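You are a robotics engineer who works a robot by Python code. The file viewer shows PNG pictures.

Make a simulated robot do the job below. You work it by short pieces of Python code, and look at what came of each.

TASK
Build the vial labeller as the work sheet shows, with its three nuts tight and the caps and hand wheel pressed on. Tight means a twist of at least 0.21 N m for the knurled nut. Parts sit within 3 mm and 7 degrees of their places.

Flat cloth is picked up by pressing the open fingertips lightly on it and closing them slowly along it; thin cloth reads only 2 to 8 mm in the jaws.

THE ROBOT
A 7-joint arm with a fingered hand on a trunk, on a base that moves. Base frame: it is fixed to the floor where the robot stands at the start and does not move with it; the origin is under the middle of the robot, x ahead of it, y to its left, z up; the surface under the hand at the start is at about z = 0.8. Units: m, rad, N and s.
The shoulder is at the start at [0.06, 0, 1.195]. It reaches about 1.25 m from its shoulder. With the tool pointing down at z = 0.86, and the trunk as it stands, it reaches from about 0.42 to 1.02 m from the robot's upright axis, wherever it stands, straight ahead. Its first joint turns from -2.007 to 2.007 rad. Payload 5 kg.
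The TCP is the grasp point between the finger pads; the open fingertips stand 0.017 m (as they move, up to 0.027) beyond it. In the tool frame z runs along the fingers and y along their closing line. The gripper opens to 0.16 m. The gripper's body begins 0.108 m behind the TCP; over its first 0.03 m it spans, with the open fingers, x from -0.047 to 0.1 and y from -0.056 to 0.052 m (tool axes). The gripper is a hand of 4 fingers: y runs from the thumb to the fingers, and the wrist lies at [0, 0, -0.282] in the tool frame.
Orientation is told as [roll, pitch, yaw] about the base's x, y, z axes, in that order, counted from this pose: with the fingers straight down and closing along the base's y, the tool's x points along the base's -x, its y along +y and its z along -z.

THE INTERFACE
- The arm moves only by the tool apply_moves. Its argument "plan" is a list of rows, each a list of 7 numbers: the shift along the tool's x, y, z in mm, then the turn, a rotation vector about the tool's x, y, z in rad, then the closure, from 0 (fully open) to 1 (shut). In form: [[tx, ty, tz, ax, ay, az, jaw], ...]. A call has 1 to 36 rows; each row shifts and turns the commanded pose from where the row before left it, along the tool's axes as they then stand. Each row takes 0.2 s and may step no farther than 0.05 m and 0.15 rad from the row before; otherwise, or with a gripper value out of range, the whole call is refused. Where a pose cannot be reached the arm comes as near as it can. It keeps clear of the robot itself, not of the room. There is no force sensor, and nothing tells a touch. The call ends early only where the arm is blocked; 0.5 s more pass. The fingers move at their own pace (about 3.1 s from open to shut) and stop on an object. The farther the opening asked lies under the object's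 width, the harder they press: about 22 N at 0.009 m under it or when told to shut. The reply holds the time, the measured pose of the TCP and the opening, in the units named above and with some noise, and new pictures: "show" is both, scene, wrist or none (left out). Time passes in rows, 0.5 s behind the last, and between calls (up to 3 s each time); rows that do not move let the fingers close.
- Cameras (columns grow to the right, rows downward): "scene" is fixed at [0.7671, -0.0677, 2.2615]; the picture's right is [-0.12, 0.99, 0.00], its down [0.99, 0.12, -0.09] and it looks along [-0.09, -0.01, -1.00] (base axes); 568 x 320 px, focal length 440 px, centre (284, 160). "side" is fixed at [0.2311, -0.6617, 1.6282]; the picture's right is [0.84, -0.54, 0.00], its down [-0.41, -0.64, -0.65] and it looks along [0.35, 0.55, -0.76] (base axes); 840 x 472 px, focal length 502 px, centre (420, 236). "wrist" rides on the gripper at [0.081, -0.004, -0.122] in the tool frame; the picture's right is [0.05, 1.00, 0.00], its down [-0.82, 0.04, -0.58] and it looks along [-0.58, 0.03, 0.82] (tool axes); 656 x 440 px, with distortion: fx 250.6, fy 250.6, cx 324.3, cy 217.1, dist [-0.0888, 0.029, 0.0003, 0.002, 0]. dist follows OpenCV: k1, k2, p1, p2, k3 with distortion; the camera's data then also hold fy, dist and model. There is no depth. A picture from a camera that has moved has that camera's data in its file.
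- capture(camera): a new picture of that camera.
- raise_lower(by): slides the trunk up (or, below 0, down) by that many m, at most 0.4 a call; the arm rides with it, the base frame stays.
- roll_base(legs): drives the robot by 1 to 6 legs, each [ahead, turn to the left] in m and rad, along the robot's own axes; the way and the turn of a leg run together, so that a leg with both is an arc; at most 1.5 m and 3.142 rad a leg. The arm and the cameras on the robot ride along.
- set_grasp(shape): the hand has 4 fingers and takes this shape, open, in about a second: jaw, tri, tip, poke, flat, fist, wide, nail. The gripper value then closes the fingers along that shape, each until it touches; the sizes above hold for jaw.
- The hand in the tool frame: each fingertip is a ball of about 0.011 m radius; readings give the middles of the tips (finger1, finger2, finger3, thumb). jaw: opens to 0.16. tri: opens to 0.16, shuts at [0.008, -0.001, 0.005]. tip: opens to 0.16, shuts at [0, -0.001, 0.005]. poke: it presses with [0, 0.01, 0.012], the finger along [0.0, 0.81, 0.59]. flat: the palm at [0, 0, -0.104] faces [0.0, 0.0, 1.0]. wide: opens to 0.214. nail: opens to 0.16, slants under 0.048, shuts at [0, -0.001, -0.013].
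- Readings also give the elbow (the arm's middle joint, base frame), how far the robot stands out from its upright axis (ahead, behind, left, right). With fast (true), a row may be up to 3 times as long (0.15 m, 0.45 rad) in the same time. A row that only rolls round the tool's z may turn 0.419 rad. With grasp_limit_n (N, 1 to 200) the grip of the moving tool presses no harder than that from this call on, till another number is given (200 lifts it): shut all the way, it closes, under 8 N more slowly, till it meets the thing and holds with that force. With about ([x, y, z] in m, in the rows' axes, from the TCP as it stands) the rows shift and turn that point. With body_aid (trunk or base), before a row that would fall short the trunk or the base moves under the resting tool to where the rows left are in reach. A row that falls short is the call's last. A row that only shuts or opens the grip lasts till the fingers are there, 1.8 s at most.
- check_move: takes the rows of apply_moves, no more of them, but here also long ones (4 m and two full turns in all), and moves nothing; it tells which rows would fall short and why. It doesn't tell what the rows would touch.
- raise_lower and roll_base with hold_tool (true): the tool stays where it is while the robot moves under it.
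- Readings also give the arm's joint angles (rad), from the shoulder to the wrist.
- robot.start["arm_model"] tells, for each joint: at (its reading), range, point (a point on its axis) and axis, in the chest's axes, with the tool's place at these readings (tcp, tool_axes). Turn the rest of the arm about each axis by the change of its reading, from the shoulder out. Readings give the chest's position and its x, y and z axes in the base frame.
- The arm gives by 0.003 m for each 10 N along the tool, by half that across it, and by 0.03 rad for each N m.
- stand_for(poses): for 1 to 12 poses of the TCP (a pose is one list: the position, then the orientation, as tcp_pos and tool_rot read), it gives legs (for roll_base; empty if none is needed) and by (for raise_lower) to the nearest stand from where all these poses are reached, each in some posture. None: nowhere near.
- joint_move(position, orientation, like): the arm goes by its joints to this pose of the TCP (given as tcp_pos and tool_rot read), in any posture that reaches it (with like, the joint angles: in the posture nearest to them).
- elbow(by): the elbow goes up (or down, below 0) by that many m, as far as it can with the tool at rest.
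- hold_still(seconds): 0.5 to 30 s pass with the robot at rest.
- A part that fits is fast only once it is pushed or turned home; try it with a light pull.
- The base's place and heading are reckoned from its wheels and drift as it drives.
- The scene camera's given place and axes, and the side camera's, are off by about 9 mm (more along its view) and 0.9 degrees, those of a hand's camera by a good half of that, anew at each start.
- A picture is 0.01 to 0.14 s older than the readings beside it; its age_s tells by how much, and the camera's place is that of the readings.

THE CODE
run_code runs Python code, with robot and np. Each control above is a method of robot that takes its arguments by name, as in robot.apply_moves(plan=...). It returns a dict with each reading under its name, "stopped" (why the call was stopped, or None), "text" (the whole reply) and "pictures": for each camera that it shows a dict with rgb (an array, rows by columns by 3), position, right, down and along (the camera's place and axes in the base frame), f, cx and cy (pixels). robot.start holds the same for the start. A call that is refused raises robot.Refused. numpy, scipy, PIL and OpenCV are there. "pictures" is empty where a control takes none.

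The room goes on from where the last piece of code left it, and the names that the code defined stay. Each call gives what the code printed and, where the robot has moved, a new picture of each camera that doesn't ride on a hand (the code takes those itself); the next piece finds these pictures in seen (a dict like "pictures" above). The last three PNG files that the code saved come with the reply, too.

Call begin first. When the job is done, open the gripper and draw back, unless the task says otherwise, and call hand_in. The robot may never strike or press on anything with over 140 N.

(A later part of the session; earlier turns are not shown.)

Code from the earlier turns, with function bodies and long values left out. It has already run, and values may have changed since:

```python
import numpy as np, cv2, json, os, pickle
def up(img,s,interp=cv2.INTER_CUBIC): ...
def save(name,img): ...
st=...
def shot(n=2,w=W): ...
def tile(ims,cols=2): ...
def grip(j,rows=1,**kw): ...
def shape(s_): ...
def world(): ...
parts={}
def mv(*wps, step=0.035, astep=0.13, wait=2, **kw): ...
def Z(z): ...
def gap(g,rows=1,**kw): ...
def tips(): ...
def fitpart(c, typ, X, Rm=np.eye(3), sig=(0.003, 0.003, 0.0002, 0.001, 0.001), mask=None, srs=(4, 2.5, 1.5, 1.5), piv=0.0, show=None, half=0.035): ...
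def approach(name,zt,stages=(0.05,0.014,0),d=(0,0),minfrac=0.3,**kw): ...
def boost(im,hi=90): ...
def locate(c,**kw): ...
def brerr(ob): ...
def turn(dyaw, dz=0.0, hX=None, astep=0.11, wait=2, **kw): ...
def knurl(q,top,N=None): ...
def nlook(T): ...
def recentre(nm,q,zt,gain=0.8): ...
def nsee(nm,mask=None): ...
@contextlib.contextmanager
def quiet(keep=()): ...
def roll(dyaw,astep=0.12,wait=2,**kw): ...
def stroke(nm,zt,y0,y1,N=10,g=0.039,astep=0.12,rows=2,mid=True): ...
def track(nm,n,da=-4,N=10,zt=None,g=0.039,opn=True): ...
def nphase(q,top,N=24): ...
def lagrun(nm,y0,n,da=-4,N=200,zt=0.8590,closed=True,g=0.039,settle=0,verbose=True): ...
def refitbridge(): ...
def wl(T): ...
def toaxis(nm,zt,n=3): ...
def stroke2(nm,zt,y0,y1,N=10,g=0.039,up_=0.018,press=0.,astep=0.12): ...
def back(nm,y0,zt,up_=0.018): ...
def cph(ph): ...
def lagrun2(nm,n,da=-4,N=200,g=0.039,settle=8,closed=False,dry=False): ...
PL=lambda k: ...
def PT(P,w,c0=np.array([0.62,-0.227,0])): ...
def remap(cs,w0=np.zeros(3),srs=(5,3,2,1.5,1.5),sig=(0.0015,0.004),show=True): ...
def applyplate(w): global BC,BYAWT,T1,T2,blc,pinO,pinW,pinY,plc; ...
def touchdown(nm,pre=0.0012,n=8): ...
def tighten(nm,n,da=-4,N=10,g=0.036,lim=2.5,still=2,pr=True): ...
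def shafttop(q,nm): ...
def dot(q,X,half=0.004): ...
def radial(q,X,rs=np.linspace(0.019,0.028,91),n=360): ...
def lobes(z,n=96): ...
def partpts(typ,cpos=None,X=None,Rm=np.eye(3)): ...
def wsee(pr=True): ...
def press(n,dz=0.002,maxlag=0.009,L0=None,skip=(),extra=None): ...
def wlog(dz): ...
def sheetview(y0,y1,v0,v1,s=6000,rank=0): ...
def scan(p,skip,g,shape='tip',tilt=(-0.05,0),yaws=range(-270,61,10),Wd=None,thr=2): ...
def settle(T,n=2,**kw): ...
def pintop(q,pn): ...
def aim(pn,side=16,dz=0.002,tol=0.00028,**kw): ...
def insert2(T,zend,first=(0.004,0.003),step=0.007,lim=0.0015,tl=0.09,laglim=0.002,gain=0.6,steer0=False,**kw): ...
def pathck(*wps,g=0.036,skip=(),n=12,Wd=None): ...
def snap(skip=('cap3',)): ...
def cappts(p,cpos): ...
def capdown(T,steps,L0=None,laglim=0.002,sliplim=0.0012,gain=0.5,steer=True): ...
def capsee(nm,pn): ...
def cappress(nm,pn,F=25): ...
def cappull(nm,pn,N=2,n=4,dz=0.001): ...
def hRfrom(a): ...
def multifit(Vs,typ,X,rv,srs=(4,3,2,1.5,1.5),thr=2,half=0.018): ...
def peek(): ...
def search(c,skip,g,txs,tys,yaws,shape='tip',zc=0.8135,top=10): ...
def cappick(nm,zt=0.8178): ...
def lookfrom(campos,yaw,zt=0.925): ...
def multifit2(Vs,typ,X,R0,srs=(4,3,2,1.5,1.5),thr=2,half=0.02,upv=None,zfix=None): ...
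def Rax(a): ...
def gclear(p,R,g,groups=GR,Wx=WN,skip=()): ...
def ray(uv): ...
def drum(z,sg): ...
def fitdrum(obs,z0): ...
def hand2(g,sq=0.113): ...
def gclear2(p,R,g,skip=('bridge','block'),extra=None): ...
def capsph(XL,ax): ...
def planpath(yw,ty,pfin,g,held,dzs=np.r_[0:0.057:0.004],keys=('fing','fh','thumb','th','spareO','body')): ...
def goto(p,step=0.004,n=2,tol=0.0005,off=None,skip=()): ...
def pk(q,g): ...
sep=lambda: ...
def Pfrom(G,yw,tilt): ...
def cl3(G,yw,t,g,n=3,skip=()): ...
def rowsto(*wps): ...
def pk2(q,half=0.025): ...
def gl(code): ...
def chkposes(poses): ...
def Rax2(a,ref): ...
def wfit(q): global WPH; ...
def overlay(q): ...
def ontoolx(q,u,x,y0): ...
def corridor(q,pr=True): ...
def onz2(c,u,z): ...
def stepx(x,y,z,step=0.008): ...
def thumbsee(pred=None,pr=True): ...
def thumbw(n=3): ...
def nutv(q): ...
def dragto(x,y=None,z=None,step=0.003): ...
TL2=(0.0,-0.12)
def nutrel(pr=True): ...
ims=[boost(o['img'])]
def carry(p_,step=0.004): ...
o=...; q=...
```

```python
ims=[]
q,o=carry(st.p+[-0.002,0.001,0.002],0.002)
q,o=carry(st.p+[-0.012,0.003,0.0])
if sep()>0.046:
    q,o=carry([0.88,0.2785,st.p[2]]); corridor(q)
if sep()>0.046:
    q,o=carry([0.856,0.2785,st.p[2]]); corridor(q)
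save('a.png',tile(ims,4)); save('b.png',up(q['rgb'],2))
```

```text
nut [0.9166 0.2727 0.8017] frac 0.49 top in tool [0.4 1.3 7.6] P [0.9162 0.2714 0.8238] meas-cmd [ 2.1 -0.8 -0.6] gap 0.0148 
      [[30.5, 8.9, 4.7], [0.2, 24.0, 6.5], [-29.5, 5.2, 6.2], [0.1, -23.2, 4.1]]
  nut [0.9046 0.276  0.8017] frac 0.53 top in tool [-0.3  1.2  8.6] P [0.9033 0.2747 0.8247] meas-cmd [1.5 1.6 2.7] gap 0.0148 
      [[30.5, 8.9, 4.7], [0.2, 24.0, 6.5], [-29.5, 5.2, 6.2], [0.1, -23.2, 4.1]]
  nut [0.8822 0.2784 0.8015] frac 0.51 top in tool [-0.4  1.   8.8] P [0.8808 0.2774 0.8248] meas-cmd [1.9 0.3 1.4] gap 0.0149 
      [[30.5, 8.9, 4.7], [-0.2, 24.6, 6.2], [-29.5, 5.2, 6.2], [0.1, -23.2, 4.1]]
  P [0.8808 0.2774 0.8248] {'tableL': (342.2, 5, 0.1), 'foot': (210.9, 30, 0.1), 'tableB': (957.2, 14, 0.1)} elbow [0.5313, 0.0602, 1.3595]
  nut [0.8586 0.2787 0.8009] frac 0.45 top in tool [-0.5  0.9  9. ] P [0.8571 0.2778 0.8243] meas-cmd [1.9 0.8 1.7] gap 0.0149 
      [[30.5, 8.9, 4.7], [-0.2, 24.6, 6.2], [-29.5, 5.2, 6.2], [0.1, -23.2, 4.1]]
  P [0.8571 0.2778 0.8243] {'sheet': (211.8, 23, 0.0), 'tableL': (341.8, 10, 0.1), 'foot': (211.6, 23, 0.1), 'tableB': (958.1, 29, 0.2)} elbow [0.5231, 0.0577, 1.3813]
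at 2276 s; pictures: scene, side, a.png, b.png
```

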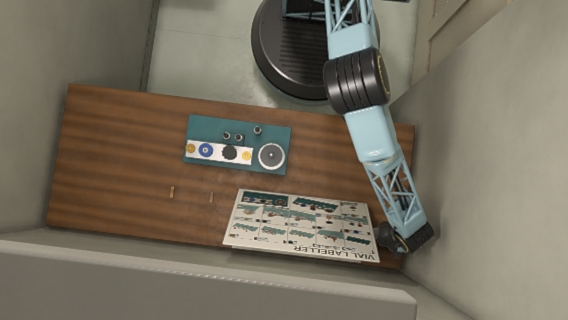

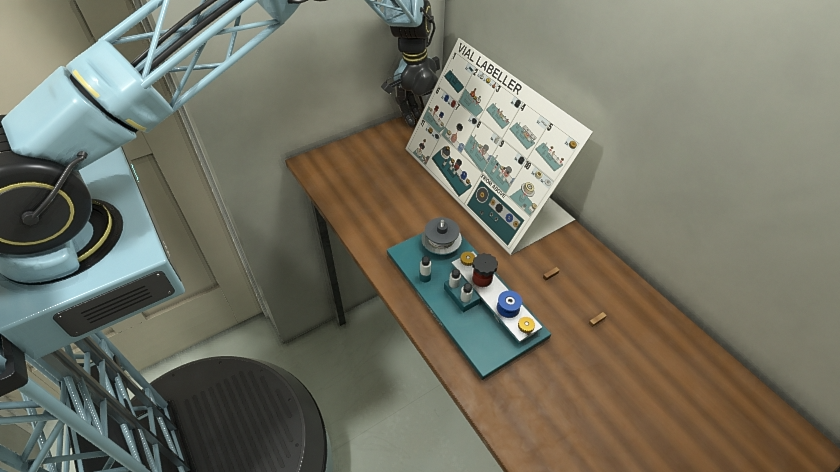

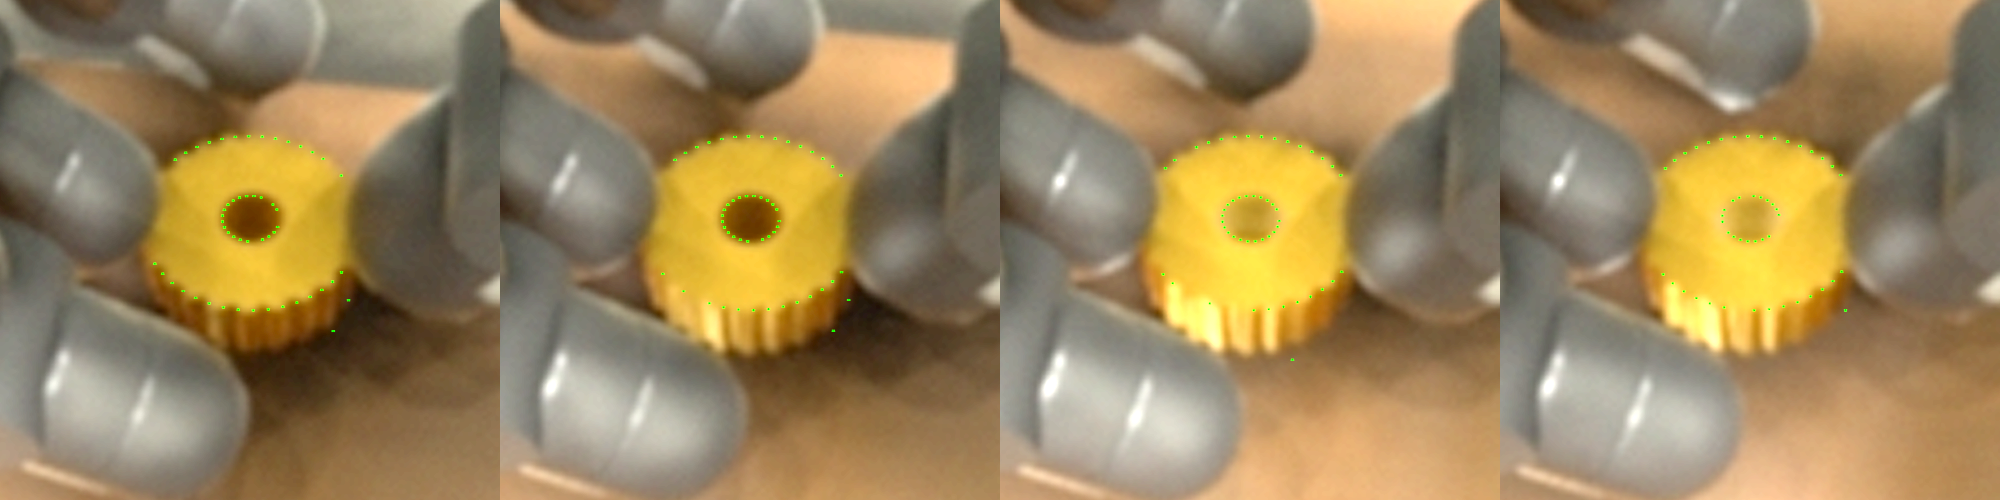

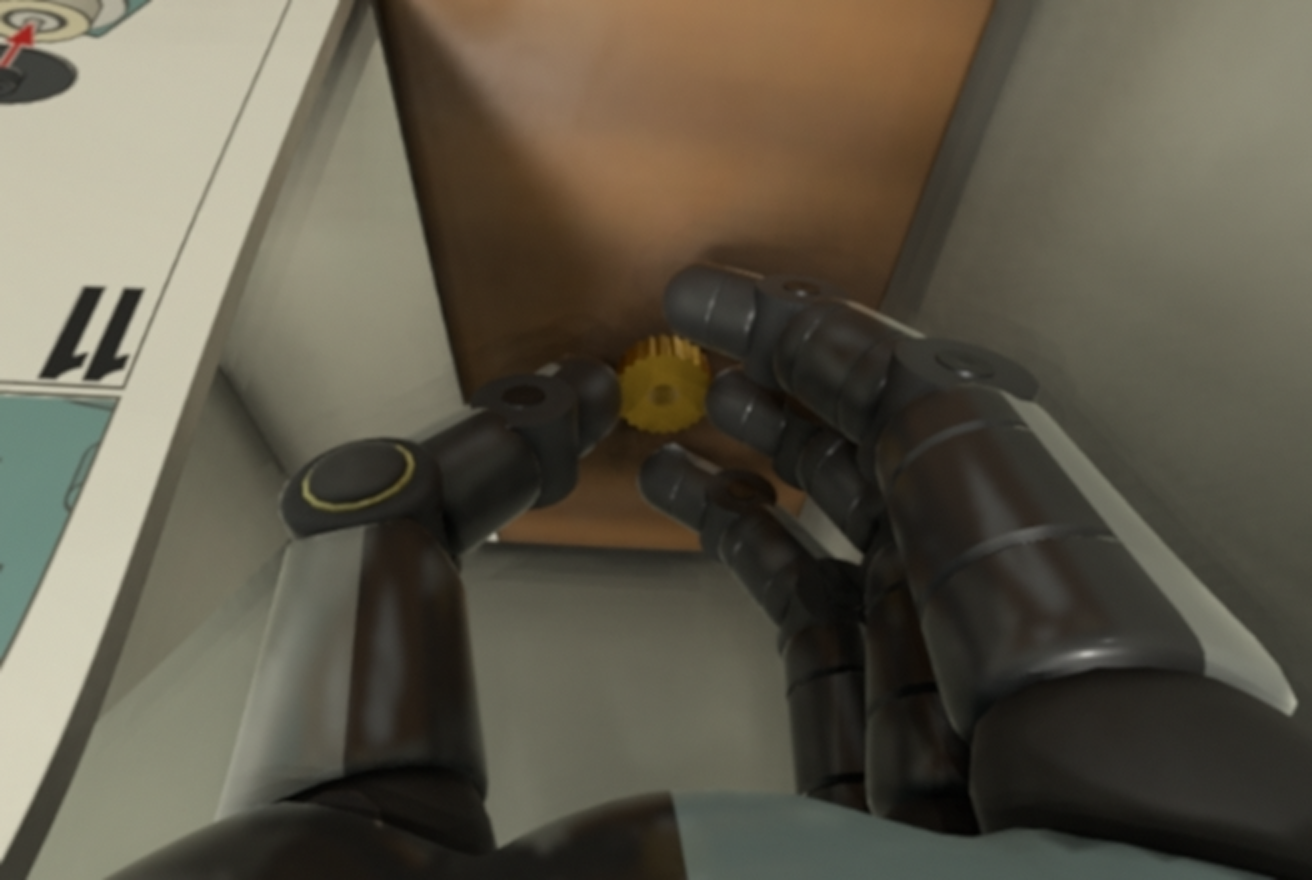

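```python
ims=[]
mv((st.p+[0.002,0,-0.001],None,None,0.002),wait=2)
gap(0.037,2); mv(wait=2); parts['nut3']=(np.r_[parts['nut3'][0][:2]+[0.002,0],0.8],'nut')
q,o=nutrel(); parts['nut3']=(np.r_[o['X'][:2],0.8],'nut'); print(tips()); ims.append(boost(o['img']))
mv((st.p+[0.033,0.0,0.0005],None,None,0.005),wait=2)
q,o=nutrel(); parts['nut3']=(np.r_[o['X'][:2],0.8],'nut'); ims.append(boost(o['img']))
gap(0.024,2)
mv((st.p+[0,0.004,0],None,(-0.04,-0.09),0.003),wait=2)
q,o=nutrel(); parts['nut3']=(np.r_[o['X'][:2],0.8],'nut'); ims.append(boost(o['img'])); print(tips(),st.p)
save('a.png',tile(ims,3)); save('b.png',up(q['rgb'],2))
```

```text
nut [0.86   0.2787 0.8008] frac 0.73 top in tool [0.7 1.2 9.4] P [0.8596 0.2775 0.8247] meas-cmd [-0.1  0.7  2.1] gap 0.0374 
[[30.1, 29.1, 5.4], [0.2, 28.9, 6.4], [-29.4, 29.4, 5.9], [0.8, -32.0, 4.7]]
  nut [0.86   0.2788 0.8002] frac 0.62 top in tool [33.7  1.6  5.1] P [0.8929 0.2773 0.8238] meas-cmd [0.5 0.4 0.8] gap 0.0374 
  nut [0.8602 0.2787 0.7996] frac 0.42 top in tool [34.  -7.3  7.1] P [0.8934 0.2856 0.8246] meas-cmd [1.9 1.9 1.5] gap 0.025 
[[29.8, 22.7, 5.6], [-0.4, 21.5, 5.9], [-30.2, 21.4, 6.1], [0.4, -23.9, 3.7]] [0.891  0.2825 0.8234]
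at 2284 s; pictures: scene, side, a.png, b.png
```

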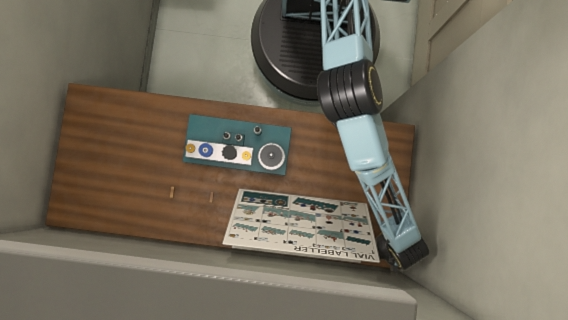

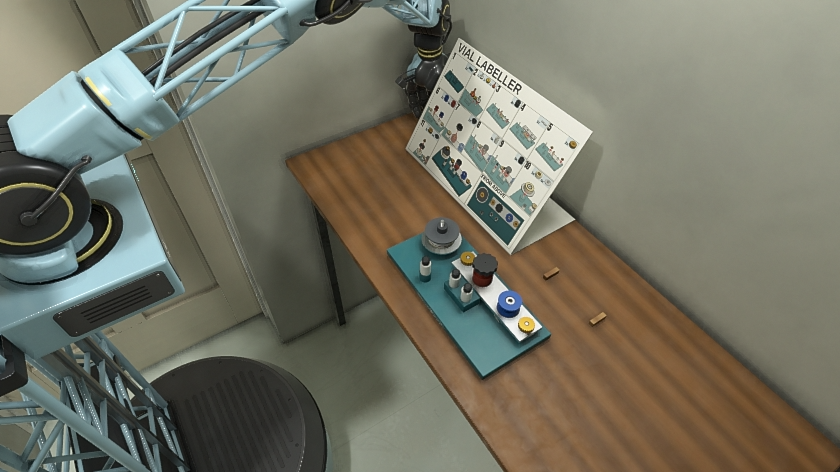

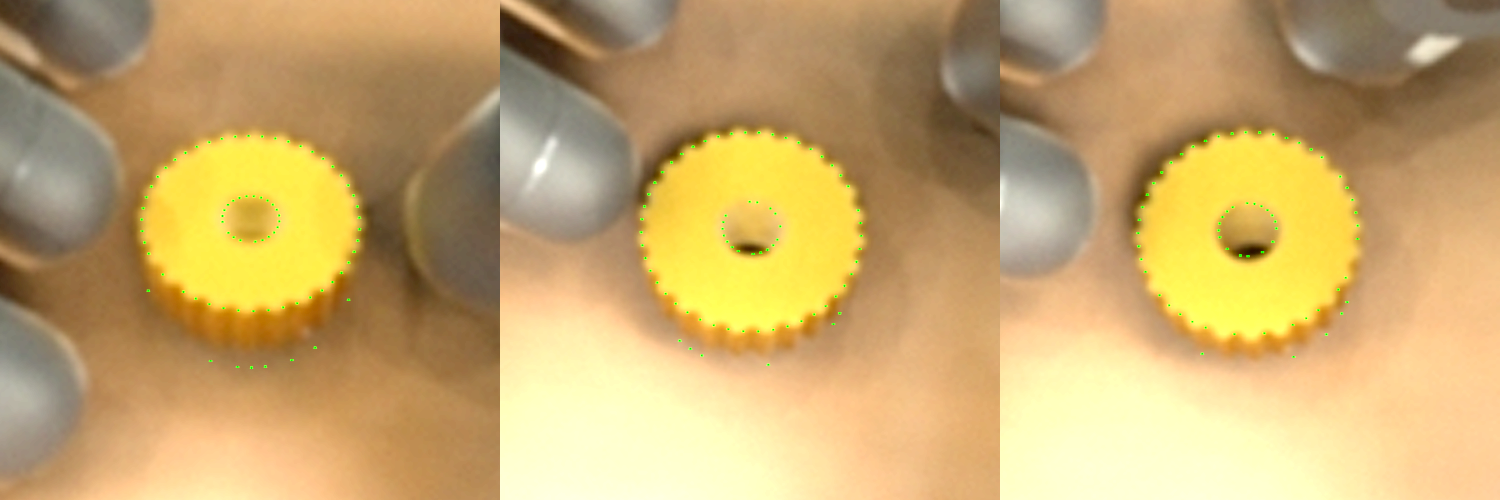

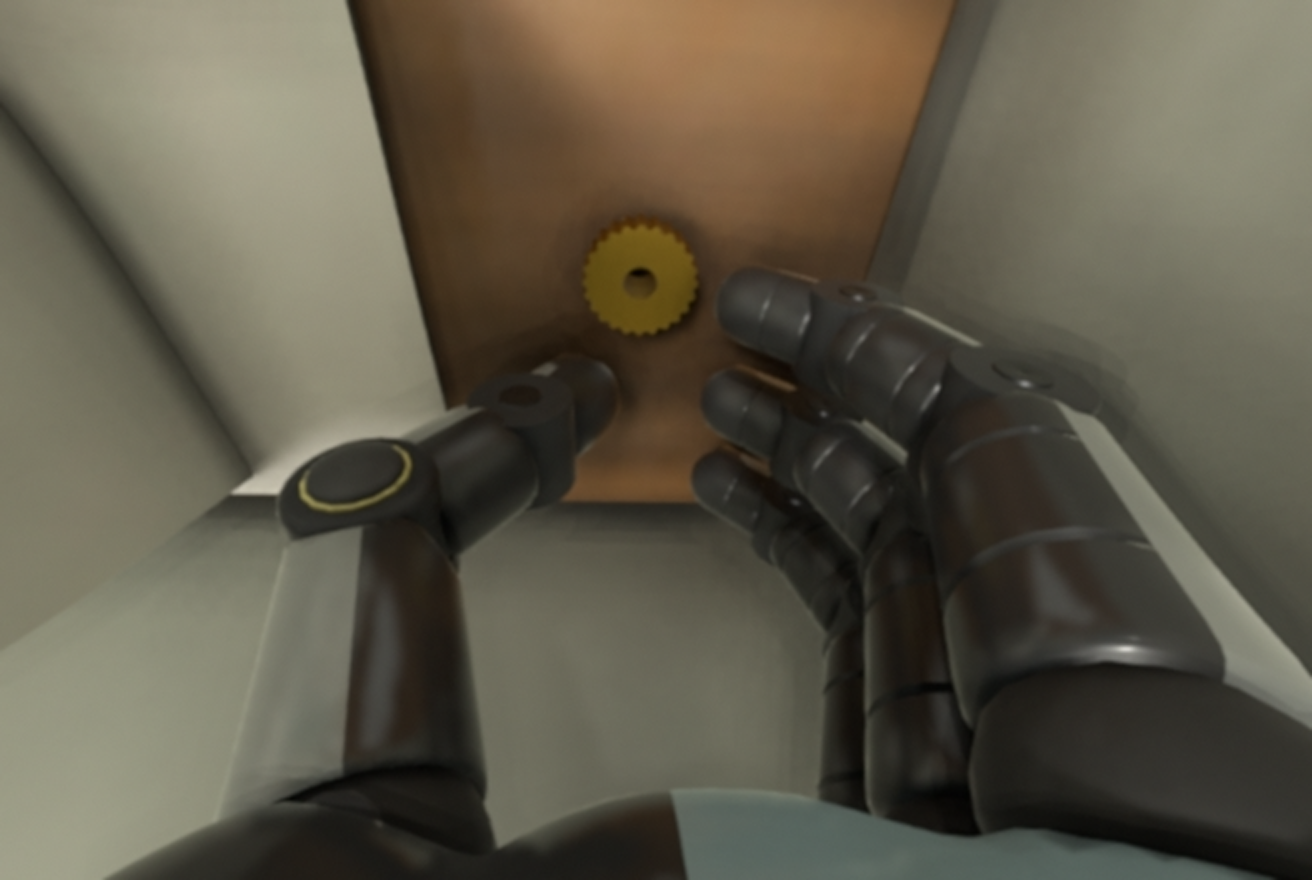

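```python
gap(0.007,2); mv(wait=2); print(tips())
mv((st.p+[0,0.0015,-0.001],None,None,0.003),wait=2)
parts['nut3']=(parts['nut3'][0]+[0,-0.002,0],'nut'); q,o=nutrel(); parts['nut3']=(np.r_[o['X'][:2],0.8],'nut'); corridor(q)
def push(p_,step=0.004):
    mv((p_,None,None,step),wait=3)
    pr=st.p+[0.001,0.001,0]+st.R@[0.0275,-0.0105,0]; parts['nut3']=(np.r_[pr[:2],0.8],'nut')
    q,o=nutrel(); parts['nut3']=(np.r_[o['X'][:2],0.8],'nut'); ims.append(boost(o['img'])); return q,o
ims=[]
for x in (0.880,0.865,0.85):
    q,o=push([x,st.p[1],st.p[2]]); corridor(q)
    if o['frac']<0.3: break
print(tips(),st.p); save('a.png',tile(ims,3)); save('b.png',up(q['rgb'],2))
```

```text
[[29.9, 15.1, 7.6], [-0.7, 14.2, 6.1], [-30.3, 12.7, 5.4], [-0.5, -15.2, 4.5]]
  nut [0.8602 0.2763 0.8003] frac 0.33 top in tool [ 34.1 -11.3   4.9] P [0.8937 0.2873 0.8232] meas-cmd [1.8 0.9 1.3] gap 0.0063 
  P [0.8937 0.2873 0.8232] {'tableL': (345.3, 9, 0.1), 'foot': (214.8, 30, 0.1), 'tableB': (960.5, 8, 0.1)} elbow [0.5379, 0.0523, 1.3412]
  nut [0.8542 0.2746 0.7991] frac 0.37 top in tool [ 26.2 -10.4   5.5] P [0.8799 0.2848 0.8219] meas-cmd [2.3 0.6 0.8] gap 0.0063 
  P [0.8799 0.2848 0.8219] {'tableL': (342.2, 9, 0.1), 'foot': (212.8, 32, 0.1), 'tableB': (955.7, 15, 0.0)} elbow [0.5321, 0.0481, 1.3545]
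  nut [0.8387 0.2746 0.7998] frac 0.34 top in tool [25.9 -9.5  5.8] P [0.864  0.2839 0.8228] meas-cmd [0.8 0.8 2.4] gap 0.0063 
  P [0.864  0.2839 0.8228] {'sheet': (213.6, 8, 0.0), 'tableL': (341.6, 7, 0.1), 'foot': (212.1, 26, 0.1), 'tableB': (955.0, 29, 0.2)} elbow [0.5309, 0.0513, 1.3658]
  nut [0.8268 0.2747 0.8   ] frac 0.40 top in tool [25.1 -9.3  5.6] P [0.8513 0.2838 0.8228] meas-cmd [ 1.8 -0.3  0.5] gap 0.0068 
  P [0.8513 0.2838 0.8228] {'sheet': (211.6, 24, 0.1), 'tableL': (341.9, 10, 0.2), 'foot': (211.5, 23, 0.1), 'tableB': (957.9, 40, 0.1)} elbow [0.5279, 0.0501, 1.3765]
[[30.2, 13.9, 6.6], [-0.7, 14.2, 6.1], [-30.3, 12.7, 5.4], [0.2, -17.3, 3.8]] [0.85   0.284  0.8224]
at 2291 s; pictures: scene, side, a.png, b.png
```

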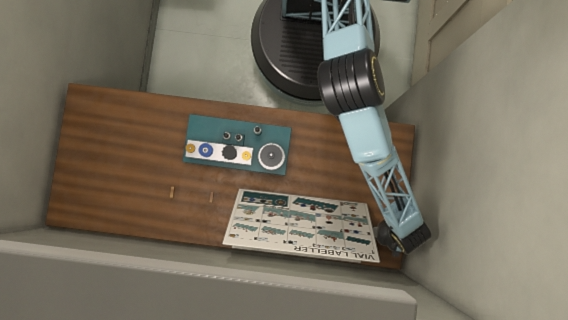

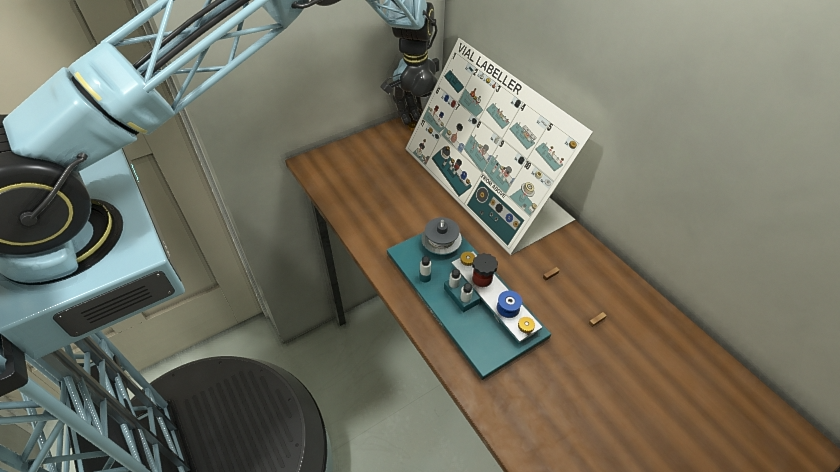

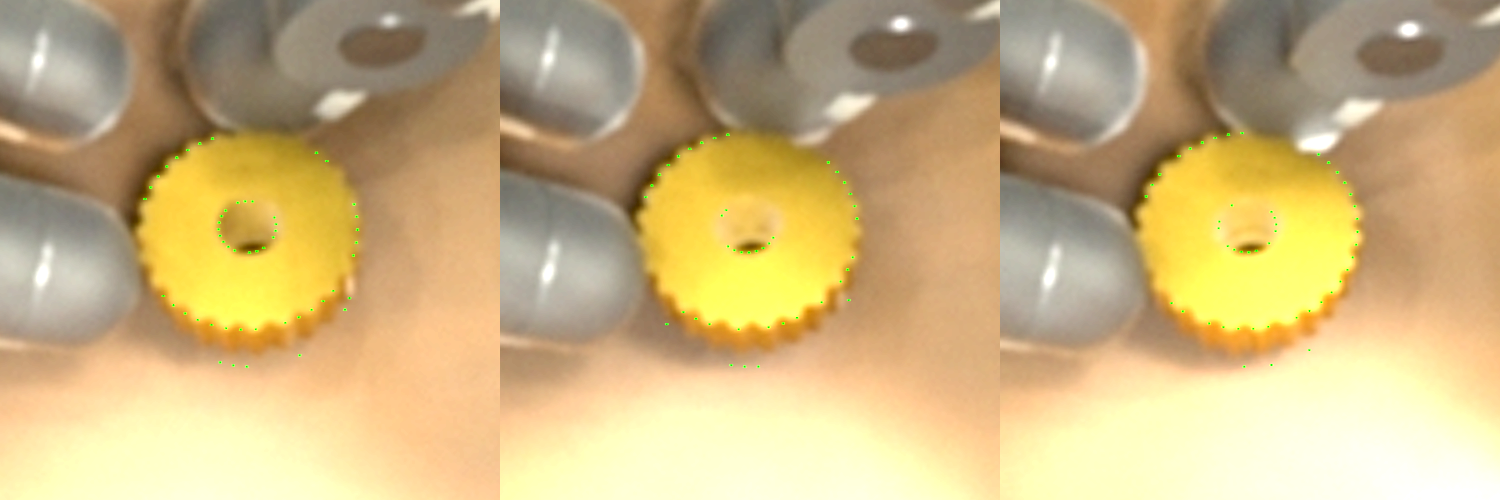

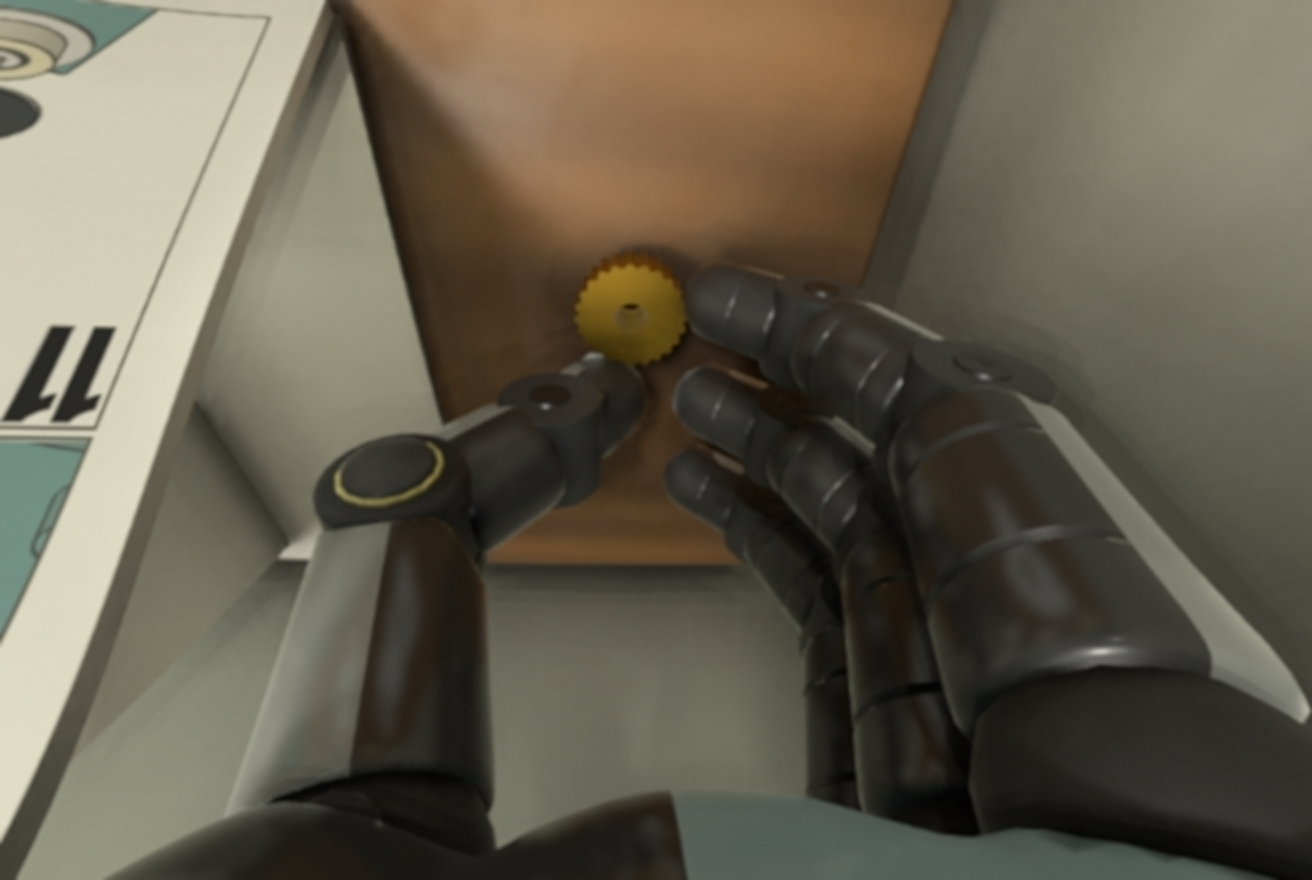

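```python
ims=[]
for x in (0.835,0.815,0.795,0.775,0.75,0.72):
    q,o=push([x,0.2865,st.p[2]]); cr=corridor(q)
    if o['frac']<0.25 or abs(o['t'][0]-0.026)>0.004 or st.r['stopped']: print('check'); break
print(tips(),st.p); save('a.png',tile(ims,3)); save('b.png',up(q['rgb'],2))
```

```text
nut [0.8113 0.2776 0.8002] frac 0.35 top in tool [25.4 -9.2  5.8] P [0.836  0.2864 0.8232] meas-cmd [1.7 0.7 1.4] gap 0.0069 
  P [0.836  0.2864 0.8232] {'sheet': (211.9, 24, 0.1), 'tableL': (342.5, 9, 0.2), 'foot': (212.1, 19, 0.1), 'tableB': (957.7, 44, 0.1)} elbow [0.523, 0.0441, 1.3809]
  nut [0.7887 0.2775 0.8002] frac 0.43 top in tool [25.3 -9.3  5.5] P [0.8134 0.2866 0.8229] meas-cmd [0.4 1.7 1.7] gap 0.0068 
  P [0.8134 0.2866 0.8229] {'sheet': (210.3, 9, 0.0), 'tableL': (341.6, 8, 0.0), 'foot': (211.9, 18, 0.2), 'tableB': (955.0, 46, 0.2)} elbow [0.5161, 0.0465, 1.3984]
  nut [0.7703 0.2777 0.8003] frac 0.35 top in tool [25.5 -9.4  5.2] P [0.7952 0.2867 0.8227] meas-cmd [2.2 1.4 0.8] gap 0.0069 
  P [0.7952 0.2867 0.8227] {'sheet': (212.0, 8, 0.1), 'tableL': (343.1, 10, 0.4), 'foot': (212.4, 18, 0.5), 'tableB': (956.0, 50, 0.2)} elbow [0.5095, 0.0472, 1.4158]
  nut [0.7495 0.2769 0.799 ] frac 0.41 top in tool [25.2 -9.1  6. ] P [0.774  0.2857 0.8222] meas-cmd [ 1.5 -0.2  1.4] gap 0.0064 
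  P [0.774  0.2857 0.8222] {'sheet': (210.6, 4, 0.0), 'tableL': (342.3, 13, 1.0), 'foot': (211.7, 20, 0.9), 'tableB': (953.4, 47, 0.1)} elbow [0.5031, 0.0501, 1.4263]
  nut [0.7237 0.2772 0.7998] frac 0.26 top in tool [25.8 -9.3  5.1] P [0.7489 0.2862 0.8221] meas-cmd [ 1.4 -0.4  0.4] gap 0.0065 
  P [0.7489 0.2862 0.8221] {'tableL': (342.6, 18, 0.6), 'foot': (212.9, 28, 0.3), 'tableB': (953.3, 49, 0.1)} elbow [0.4937, 0.0552, 1.4363]
  nut [0.6947 0.2771 0.8001] frac 0.35 top in tool [25.5 -8.5  4.9] P [0.7196 0.2854 0.8221] meas-cmd [ 1.7 -0.9  0.8] gap 0.0062 
  P [0.7196 0.2854 0.8221] {'tableL': (341.7, 19, 0.5), 'foot': (212.2, 38, 0.2), 'tableB': (954.5, 46, 0.2)} elbow [0.4849, 0.0599, 1.4554]
[[29.1, 14.8, 7.7], [-0.7, 14.2, 6.1], [-30.3, 12.7, 5.4], [0.2, -15.8, 3.5]] [0.72   0.2865 0.8224]
at 2302 s; pictures: scene, side, a.png, b.png
```

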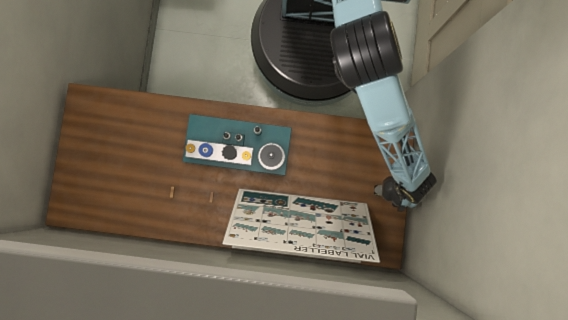

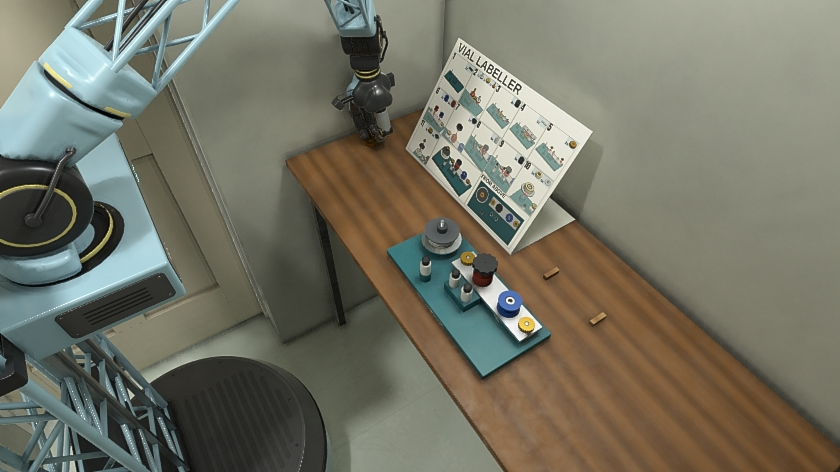

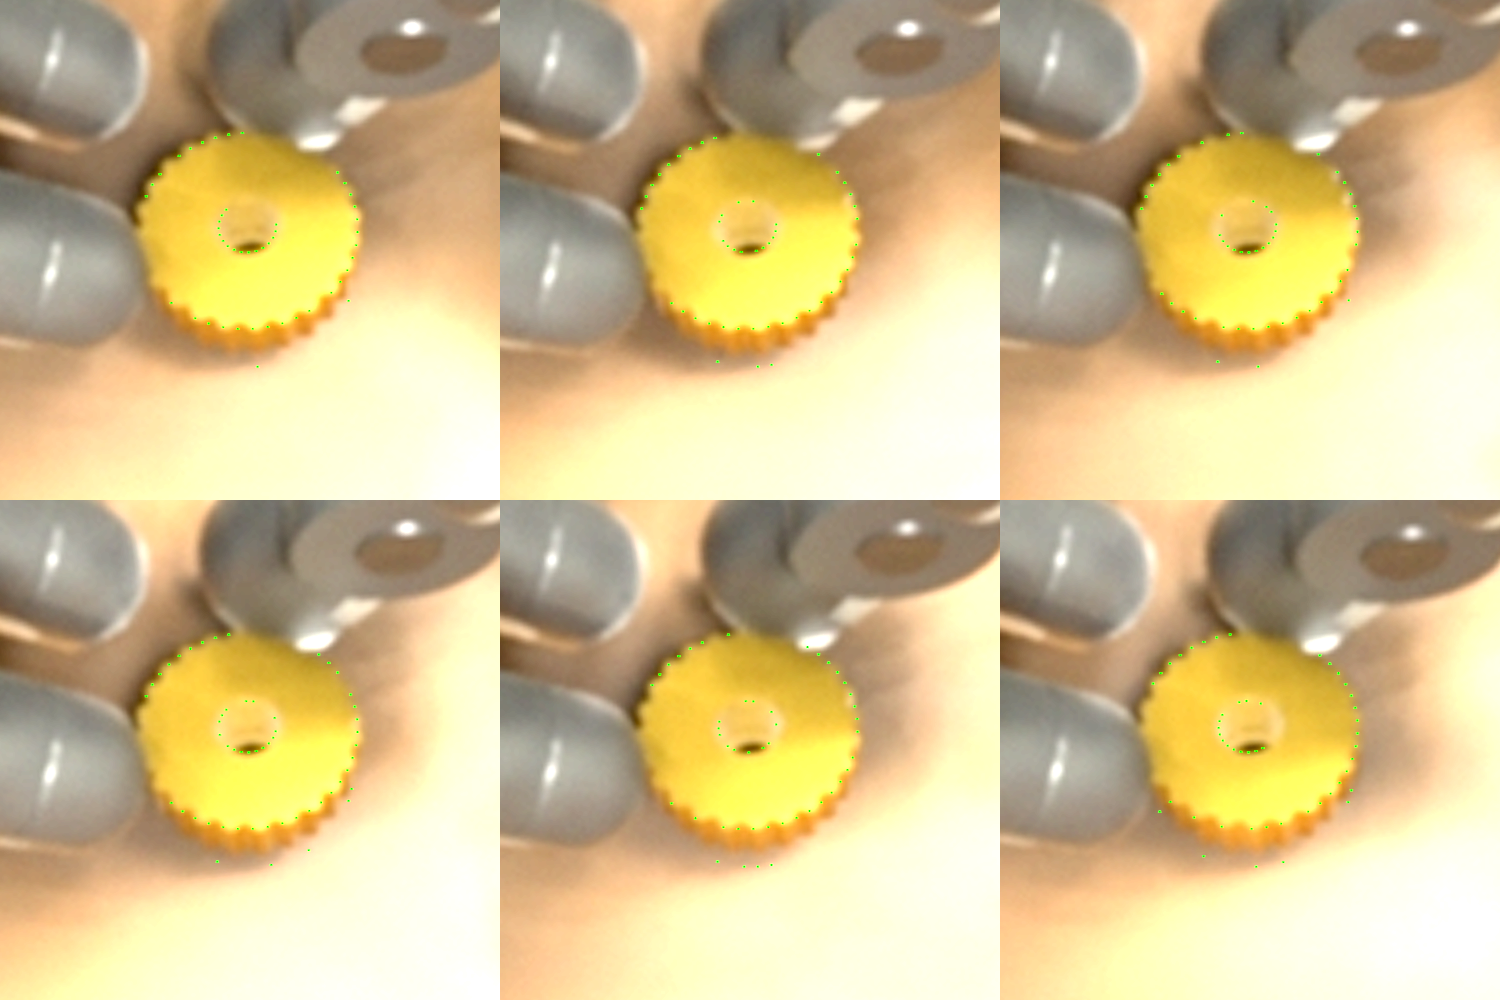

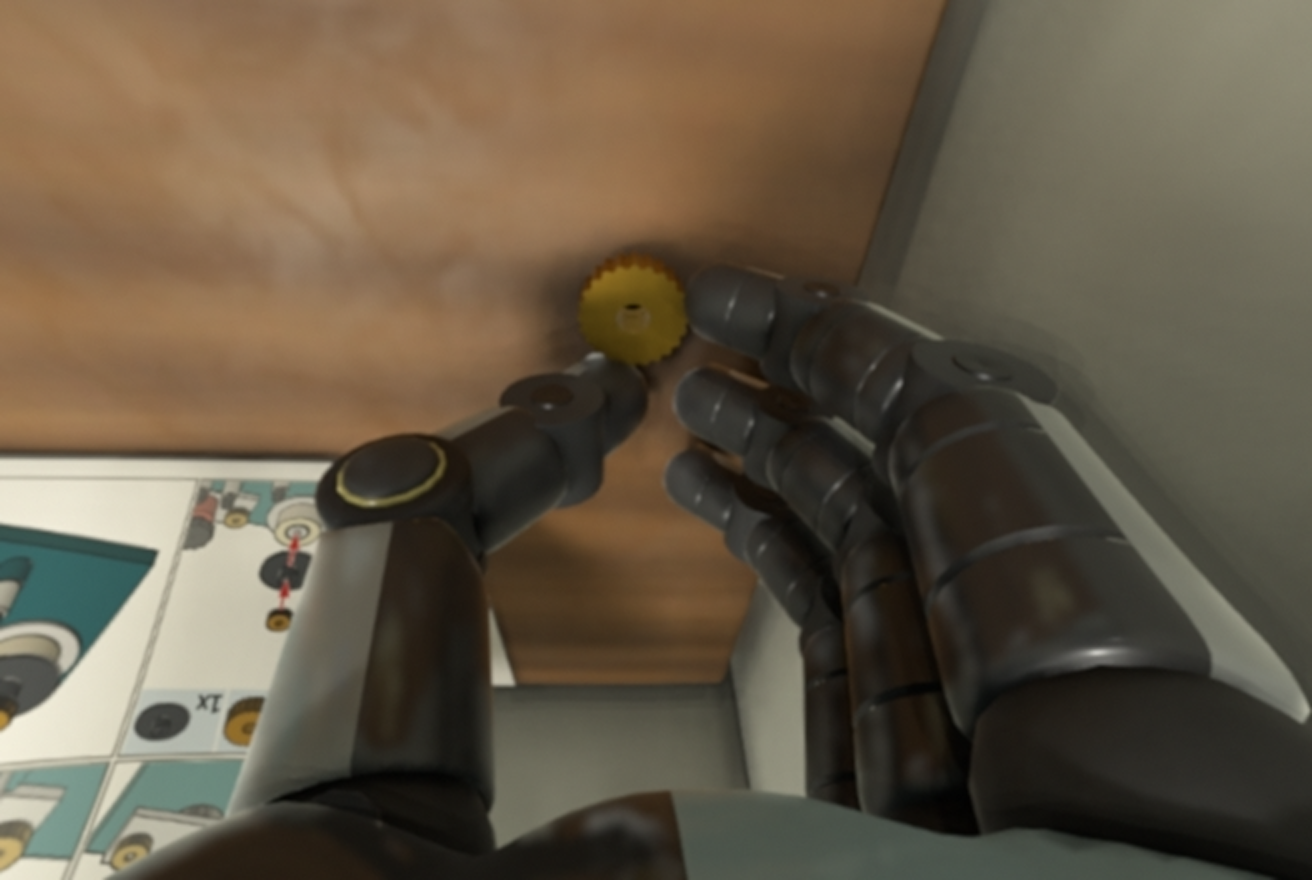

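```python
ims=[]
for p_ in ([0.695,0.275],[0.675,0.22],[0.66,0.15],[0.645,0.08]):
    q,o=push([*p_,st.p[2]],0.006)
    if o['frac']<0.2 or abs(o['t'][0]-0.026)>0.005 or st.r['stopped']: print('check'); break
else:
    mv((st.p+[0.005,0.005,0],None,None,0.004),(st.p+[0.005,0.005,0.03],None,None,0.01),(st.p+[-0.02,0,0.07],None,None,0.02),wait=2)
    q,o=nutrel(); parts['nut3']=(np.r_[o['X'][:2],0.8],'nut')
save('a.png',tile(ims,4))
```

```text
nut [0.6713 0.266  0.8001] frac 0.21 top in tool [25.2 -9.4  6.1] P [0.6958 0.2751 0.8233] meas-cmd [1.7 1.4 1.8] gap 0.0069 
  nut [0.6506 0.2108 0.8013] frac 0.36 top in tool [25.6 -9.1  5.1] P [0.6757 0.2196 0.8236] meas-cmd [3.2 0.2 2. ] gap 0.008 
  nut [0.6359 0.1412 0.8009] frac 0.34 top in tool [25.6 -9.9  5.2] P [0.6609 0.1508 0.8233] meas-cmd [1.7 0.5 1.7] gap 0.008 
  nut [0.6208 0.0704 0.8009] frac 0.37 top in tool [26.1 -9.9  3.4] P [0.6464 0.0801 0.8216] meas-cmd [ 2.7  1.  -0. ] gap 0.0076 
  nut [0.6211 0.0705 0.7995] frac 0.74 top in tool [ 11.5 -12.6  75.9] P [0.6256 0.0798 0.8911] meas-cmd [ 2.7  0.8 -0.8] gap 0.0076
at 2315 s; pictures: scene, side, a.png
```

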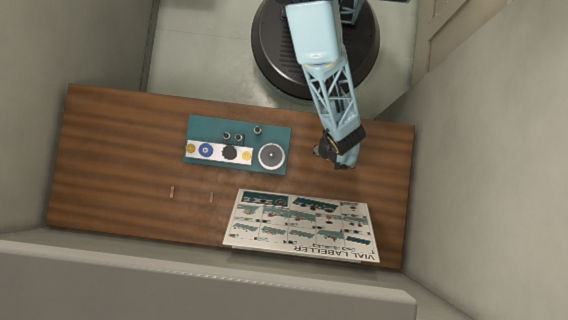

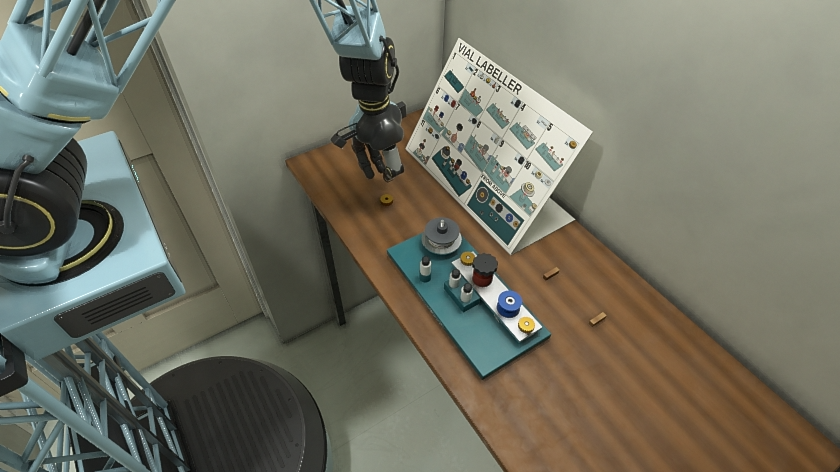

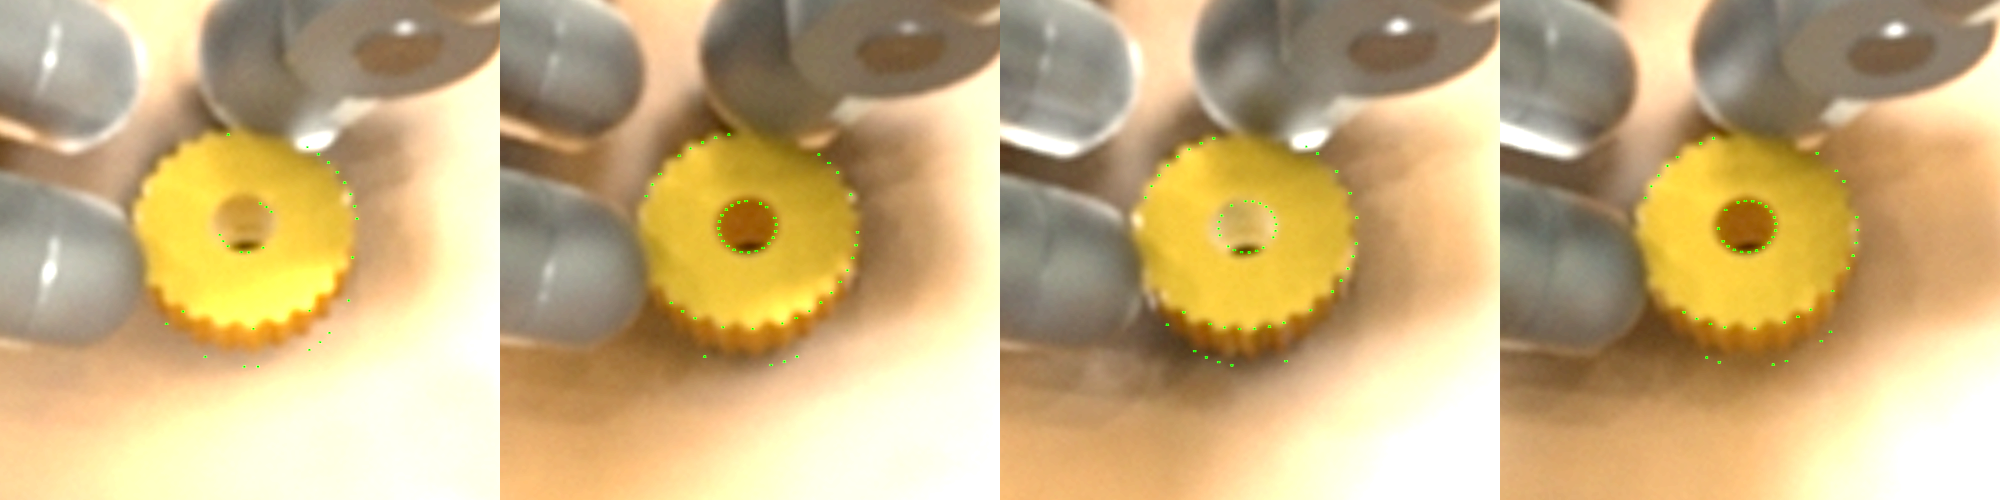

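```python
Wd=world(); n3=parts['nut3'][0]
scan(np.r_[n3[:2],0.8206],('nut3','table'),0.04,yaws=range(-130,31,10),Wd=Wd,thr=5)
mv(([n3[0],n3[1],0.90],-50,(-0.05,0)),wait=1); shape('tip'); gap(0.04,2)
q,o=approach('nut3',0.8206,stages=(0.04,0.014,0.003),d=(0,-0.0005))
```

```text
[(-130, 25.9, 'sheet'), (-120, 18.8, 'sheet'), (-110, 15.0, 'sheet'), (-100, 14.5, 'sheet'), (-90, 17.4, 'sheet'), (-80, 14.5, 'sheet'), (-70, 15.0, 'sheet'), (-60, 18.8, 'sheet'), (-50, 25.9, 'sheet'), (-40, 35.9, 'sheet'), (-30, 48.4, 'foot'), (-20, 62.9, 'foot'), (-10, 71.1, 'plate'), (0, 70.5, 'plate'), (10, 70.5, 'reel.0'), (20, 72.4, 'reel.0'), (30, 76.9, 'reel.0')]
locate: n 15 med px 0.09 true-cmd mm [ 1.04  0.53 -0.07] rot [-0.6  1.2  2.1] vs blend [ 0.04  0.14 -0.25] sd [0.8  0.65 0.61]
nut3 seen at [0.6221 0.0709 0.8   ] moved mm [0.96 0.35] med 0.13 n 70/92 frac 0.71
  part in tool frame mm [-0.11 -3.61 60.37]
locate: n 12 med px 0.05 true-cmd mm [1.4  0.78 0.01] rot [-0.2  0.5  2.6] vs blend [ 0.    0.12 -0.16] sd [0.8  0.68 0.57]
nut3 seen at [0.6221 0.0707 0.8   ] moved mm [1.01 0.19] med 0.28 n 70/92 frac 0.67
  part in tool frame mm [-0.11 -2.72 34.56]
locate: n 11 med px 0.07 true-cmd mm [1.4  0.21 0.14] rot [-0.3  1.4  2.6] vs blend [ 0.    0.23 -0.33] sd [0.8  0.69 0.55]
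nut3 seen at [0.6224 0.0707 0.8   ] moved mm [1.34 0.19] med 0.33 n 76/92 frac 0.75
  part in tool frame mm [ 0.2  -1.04 23.69]
at 2325 s; pictures: scene, side, a.png, b.png
```

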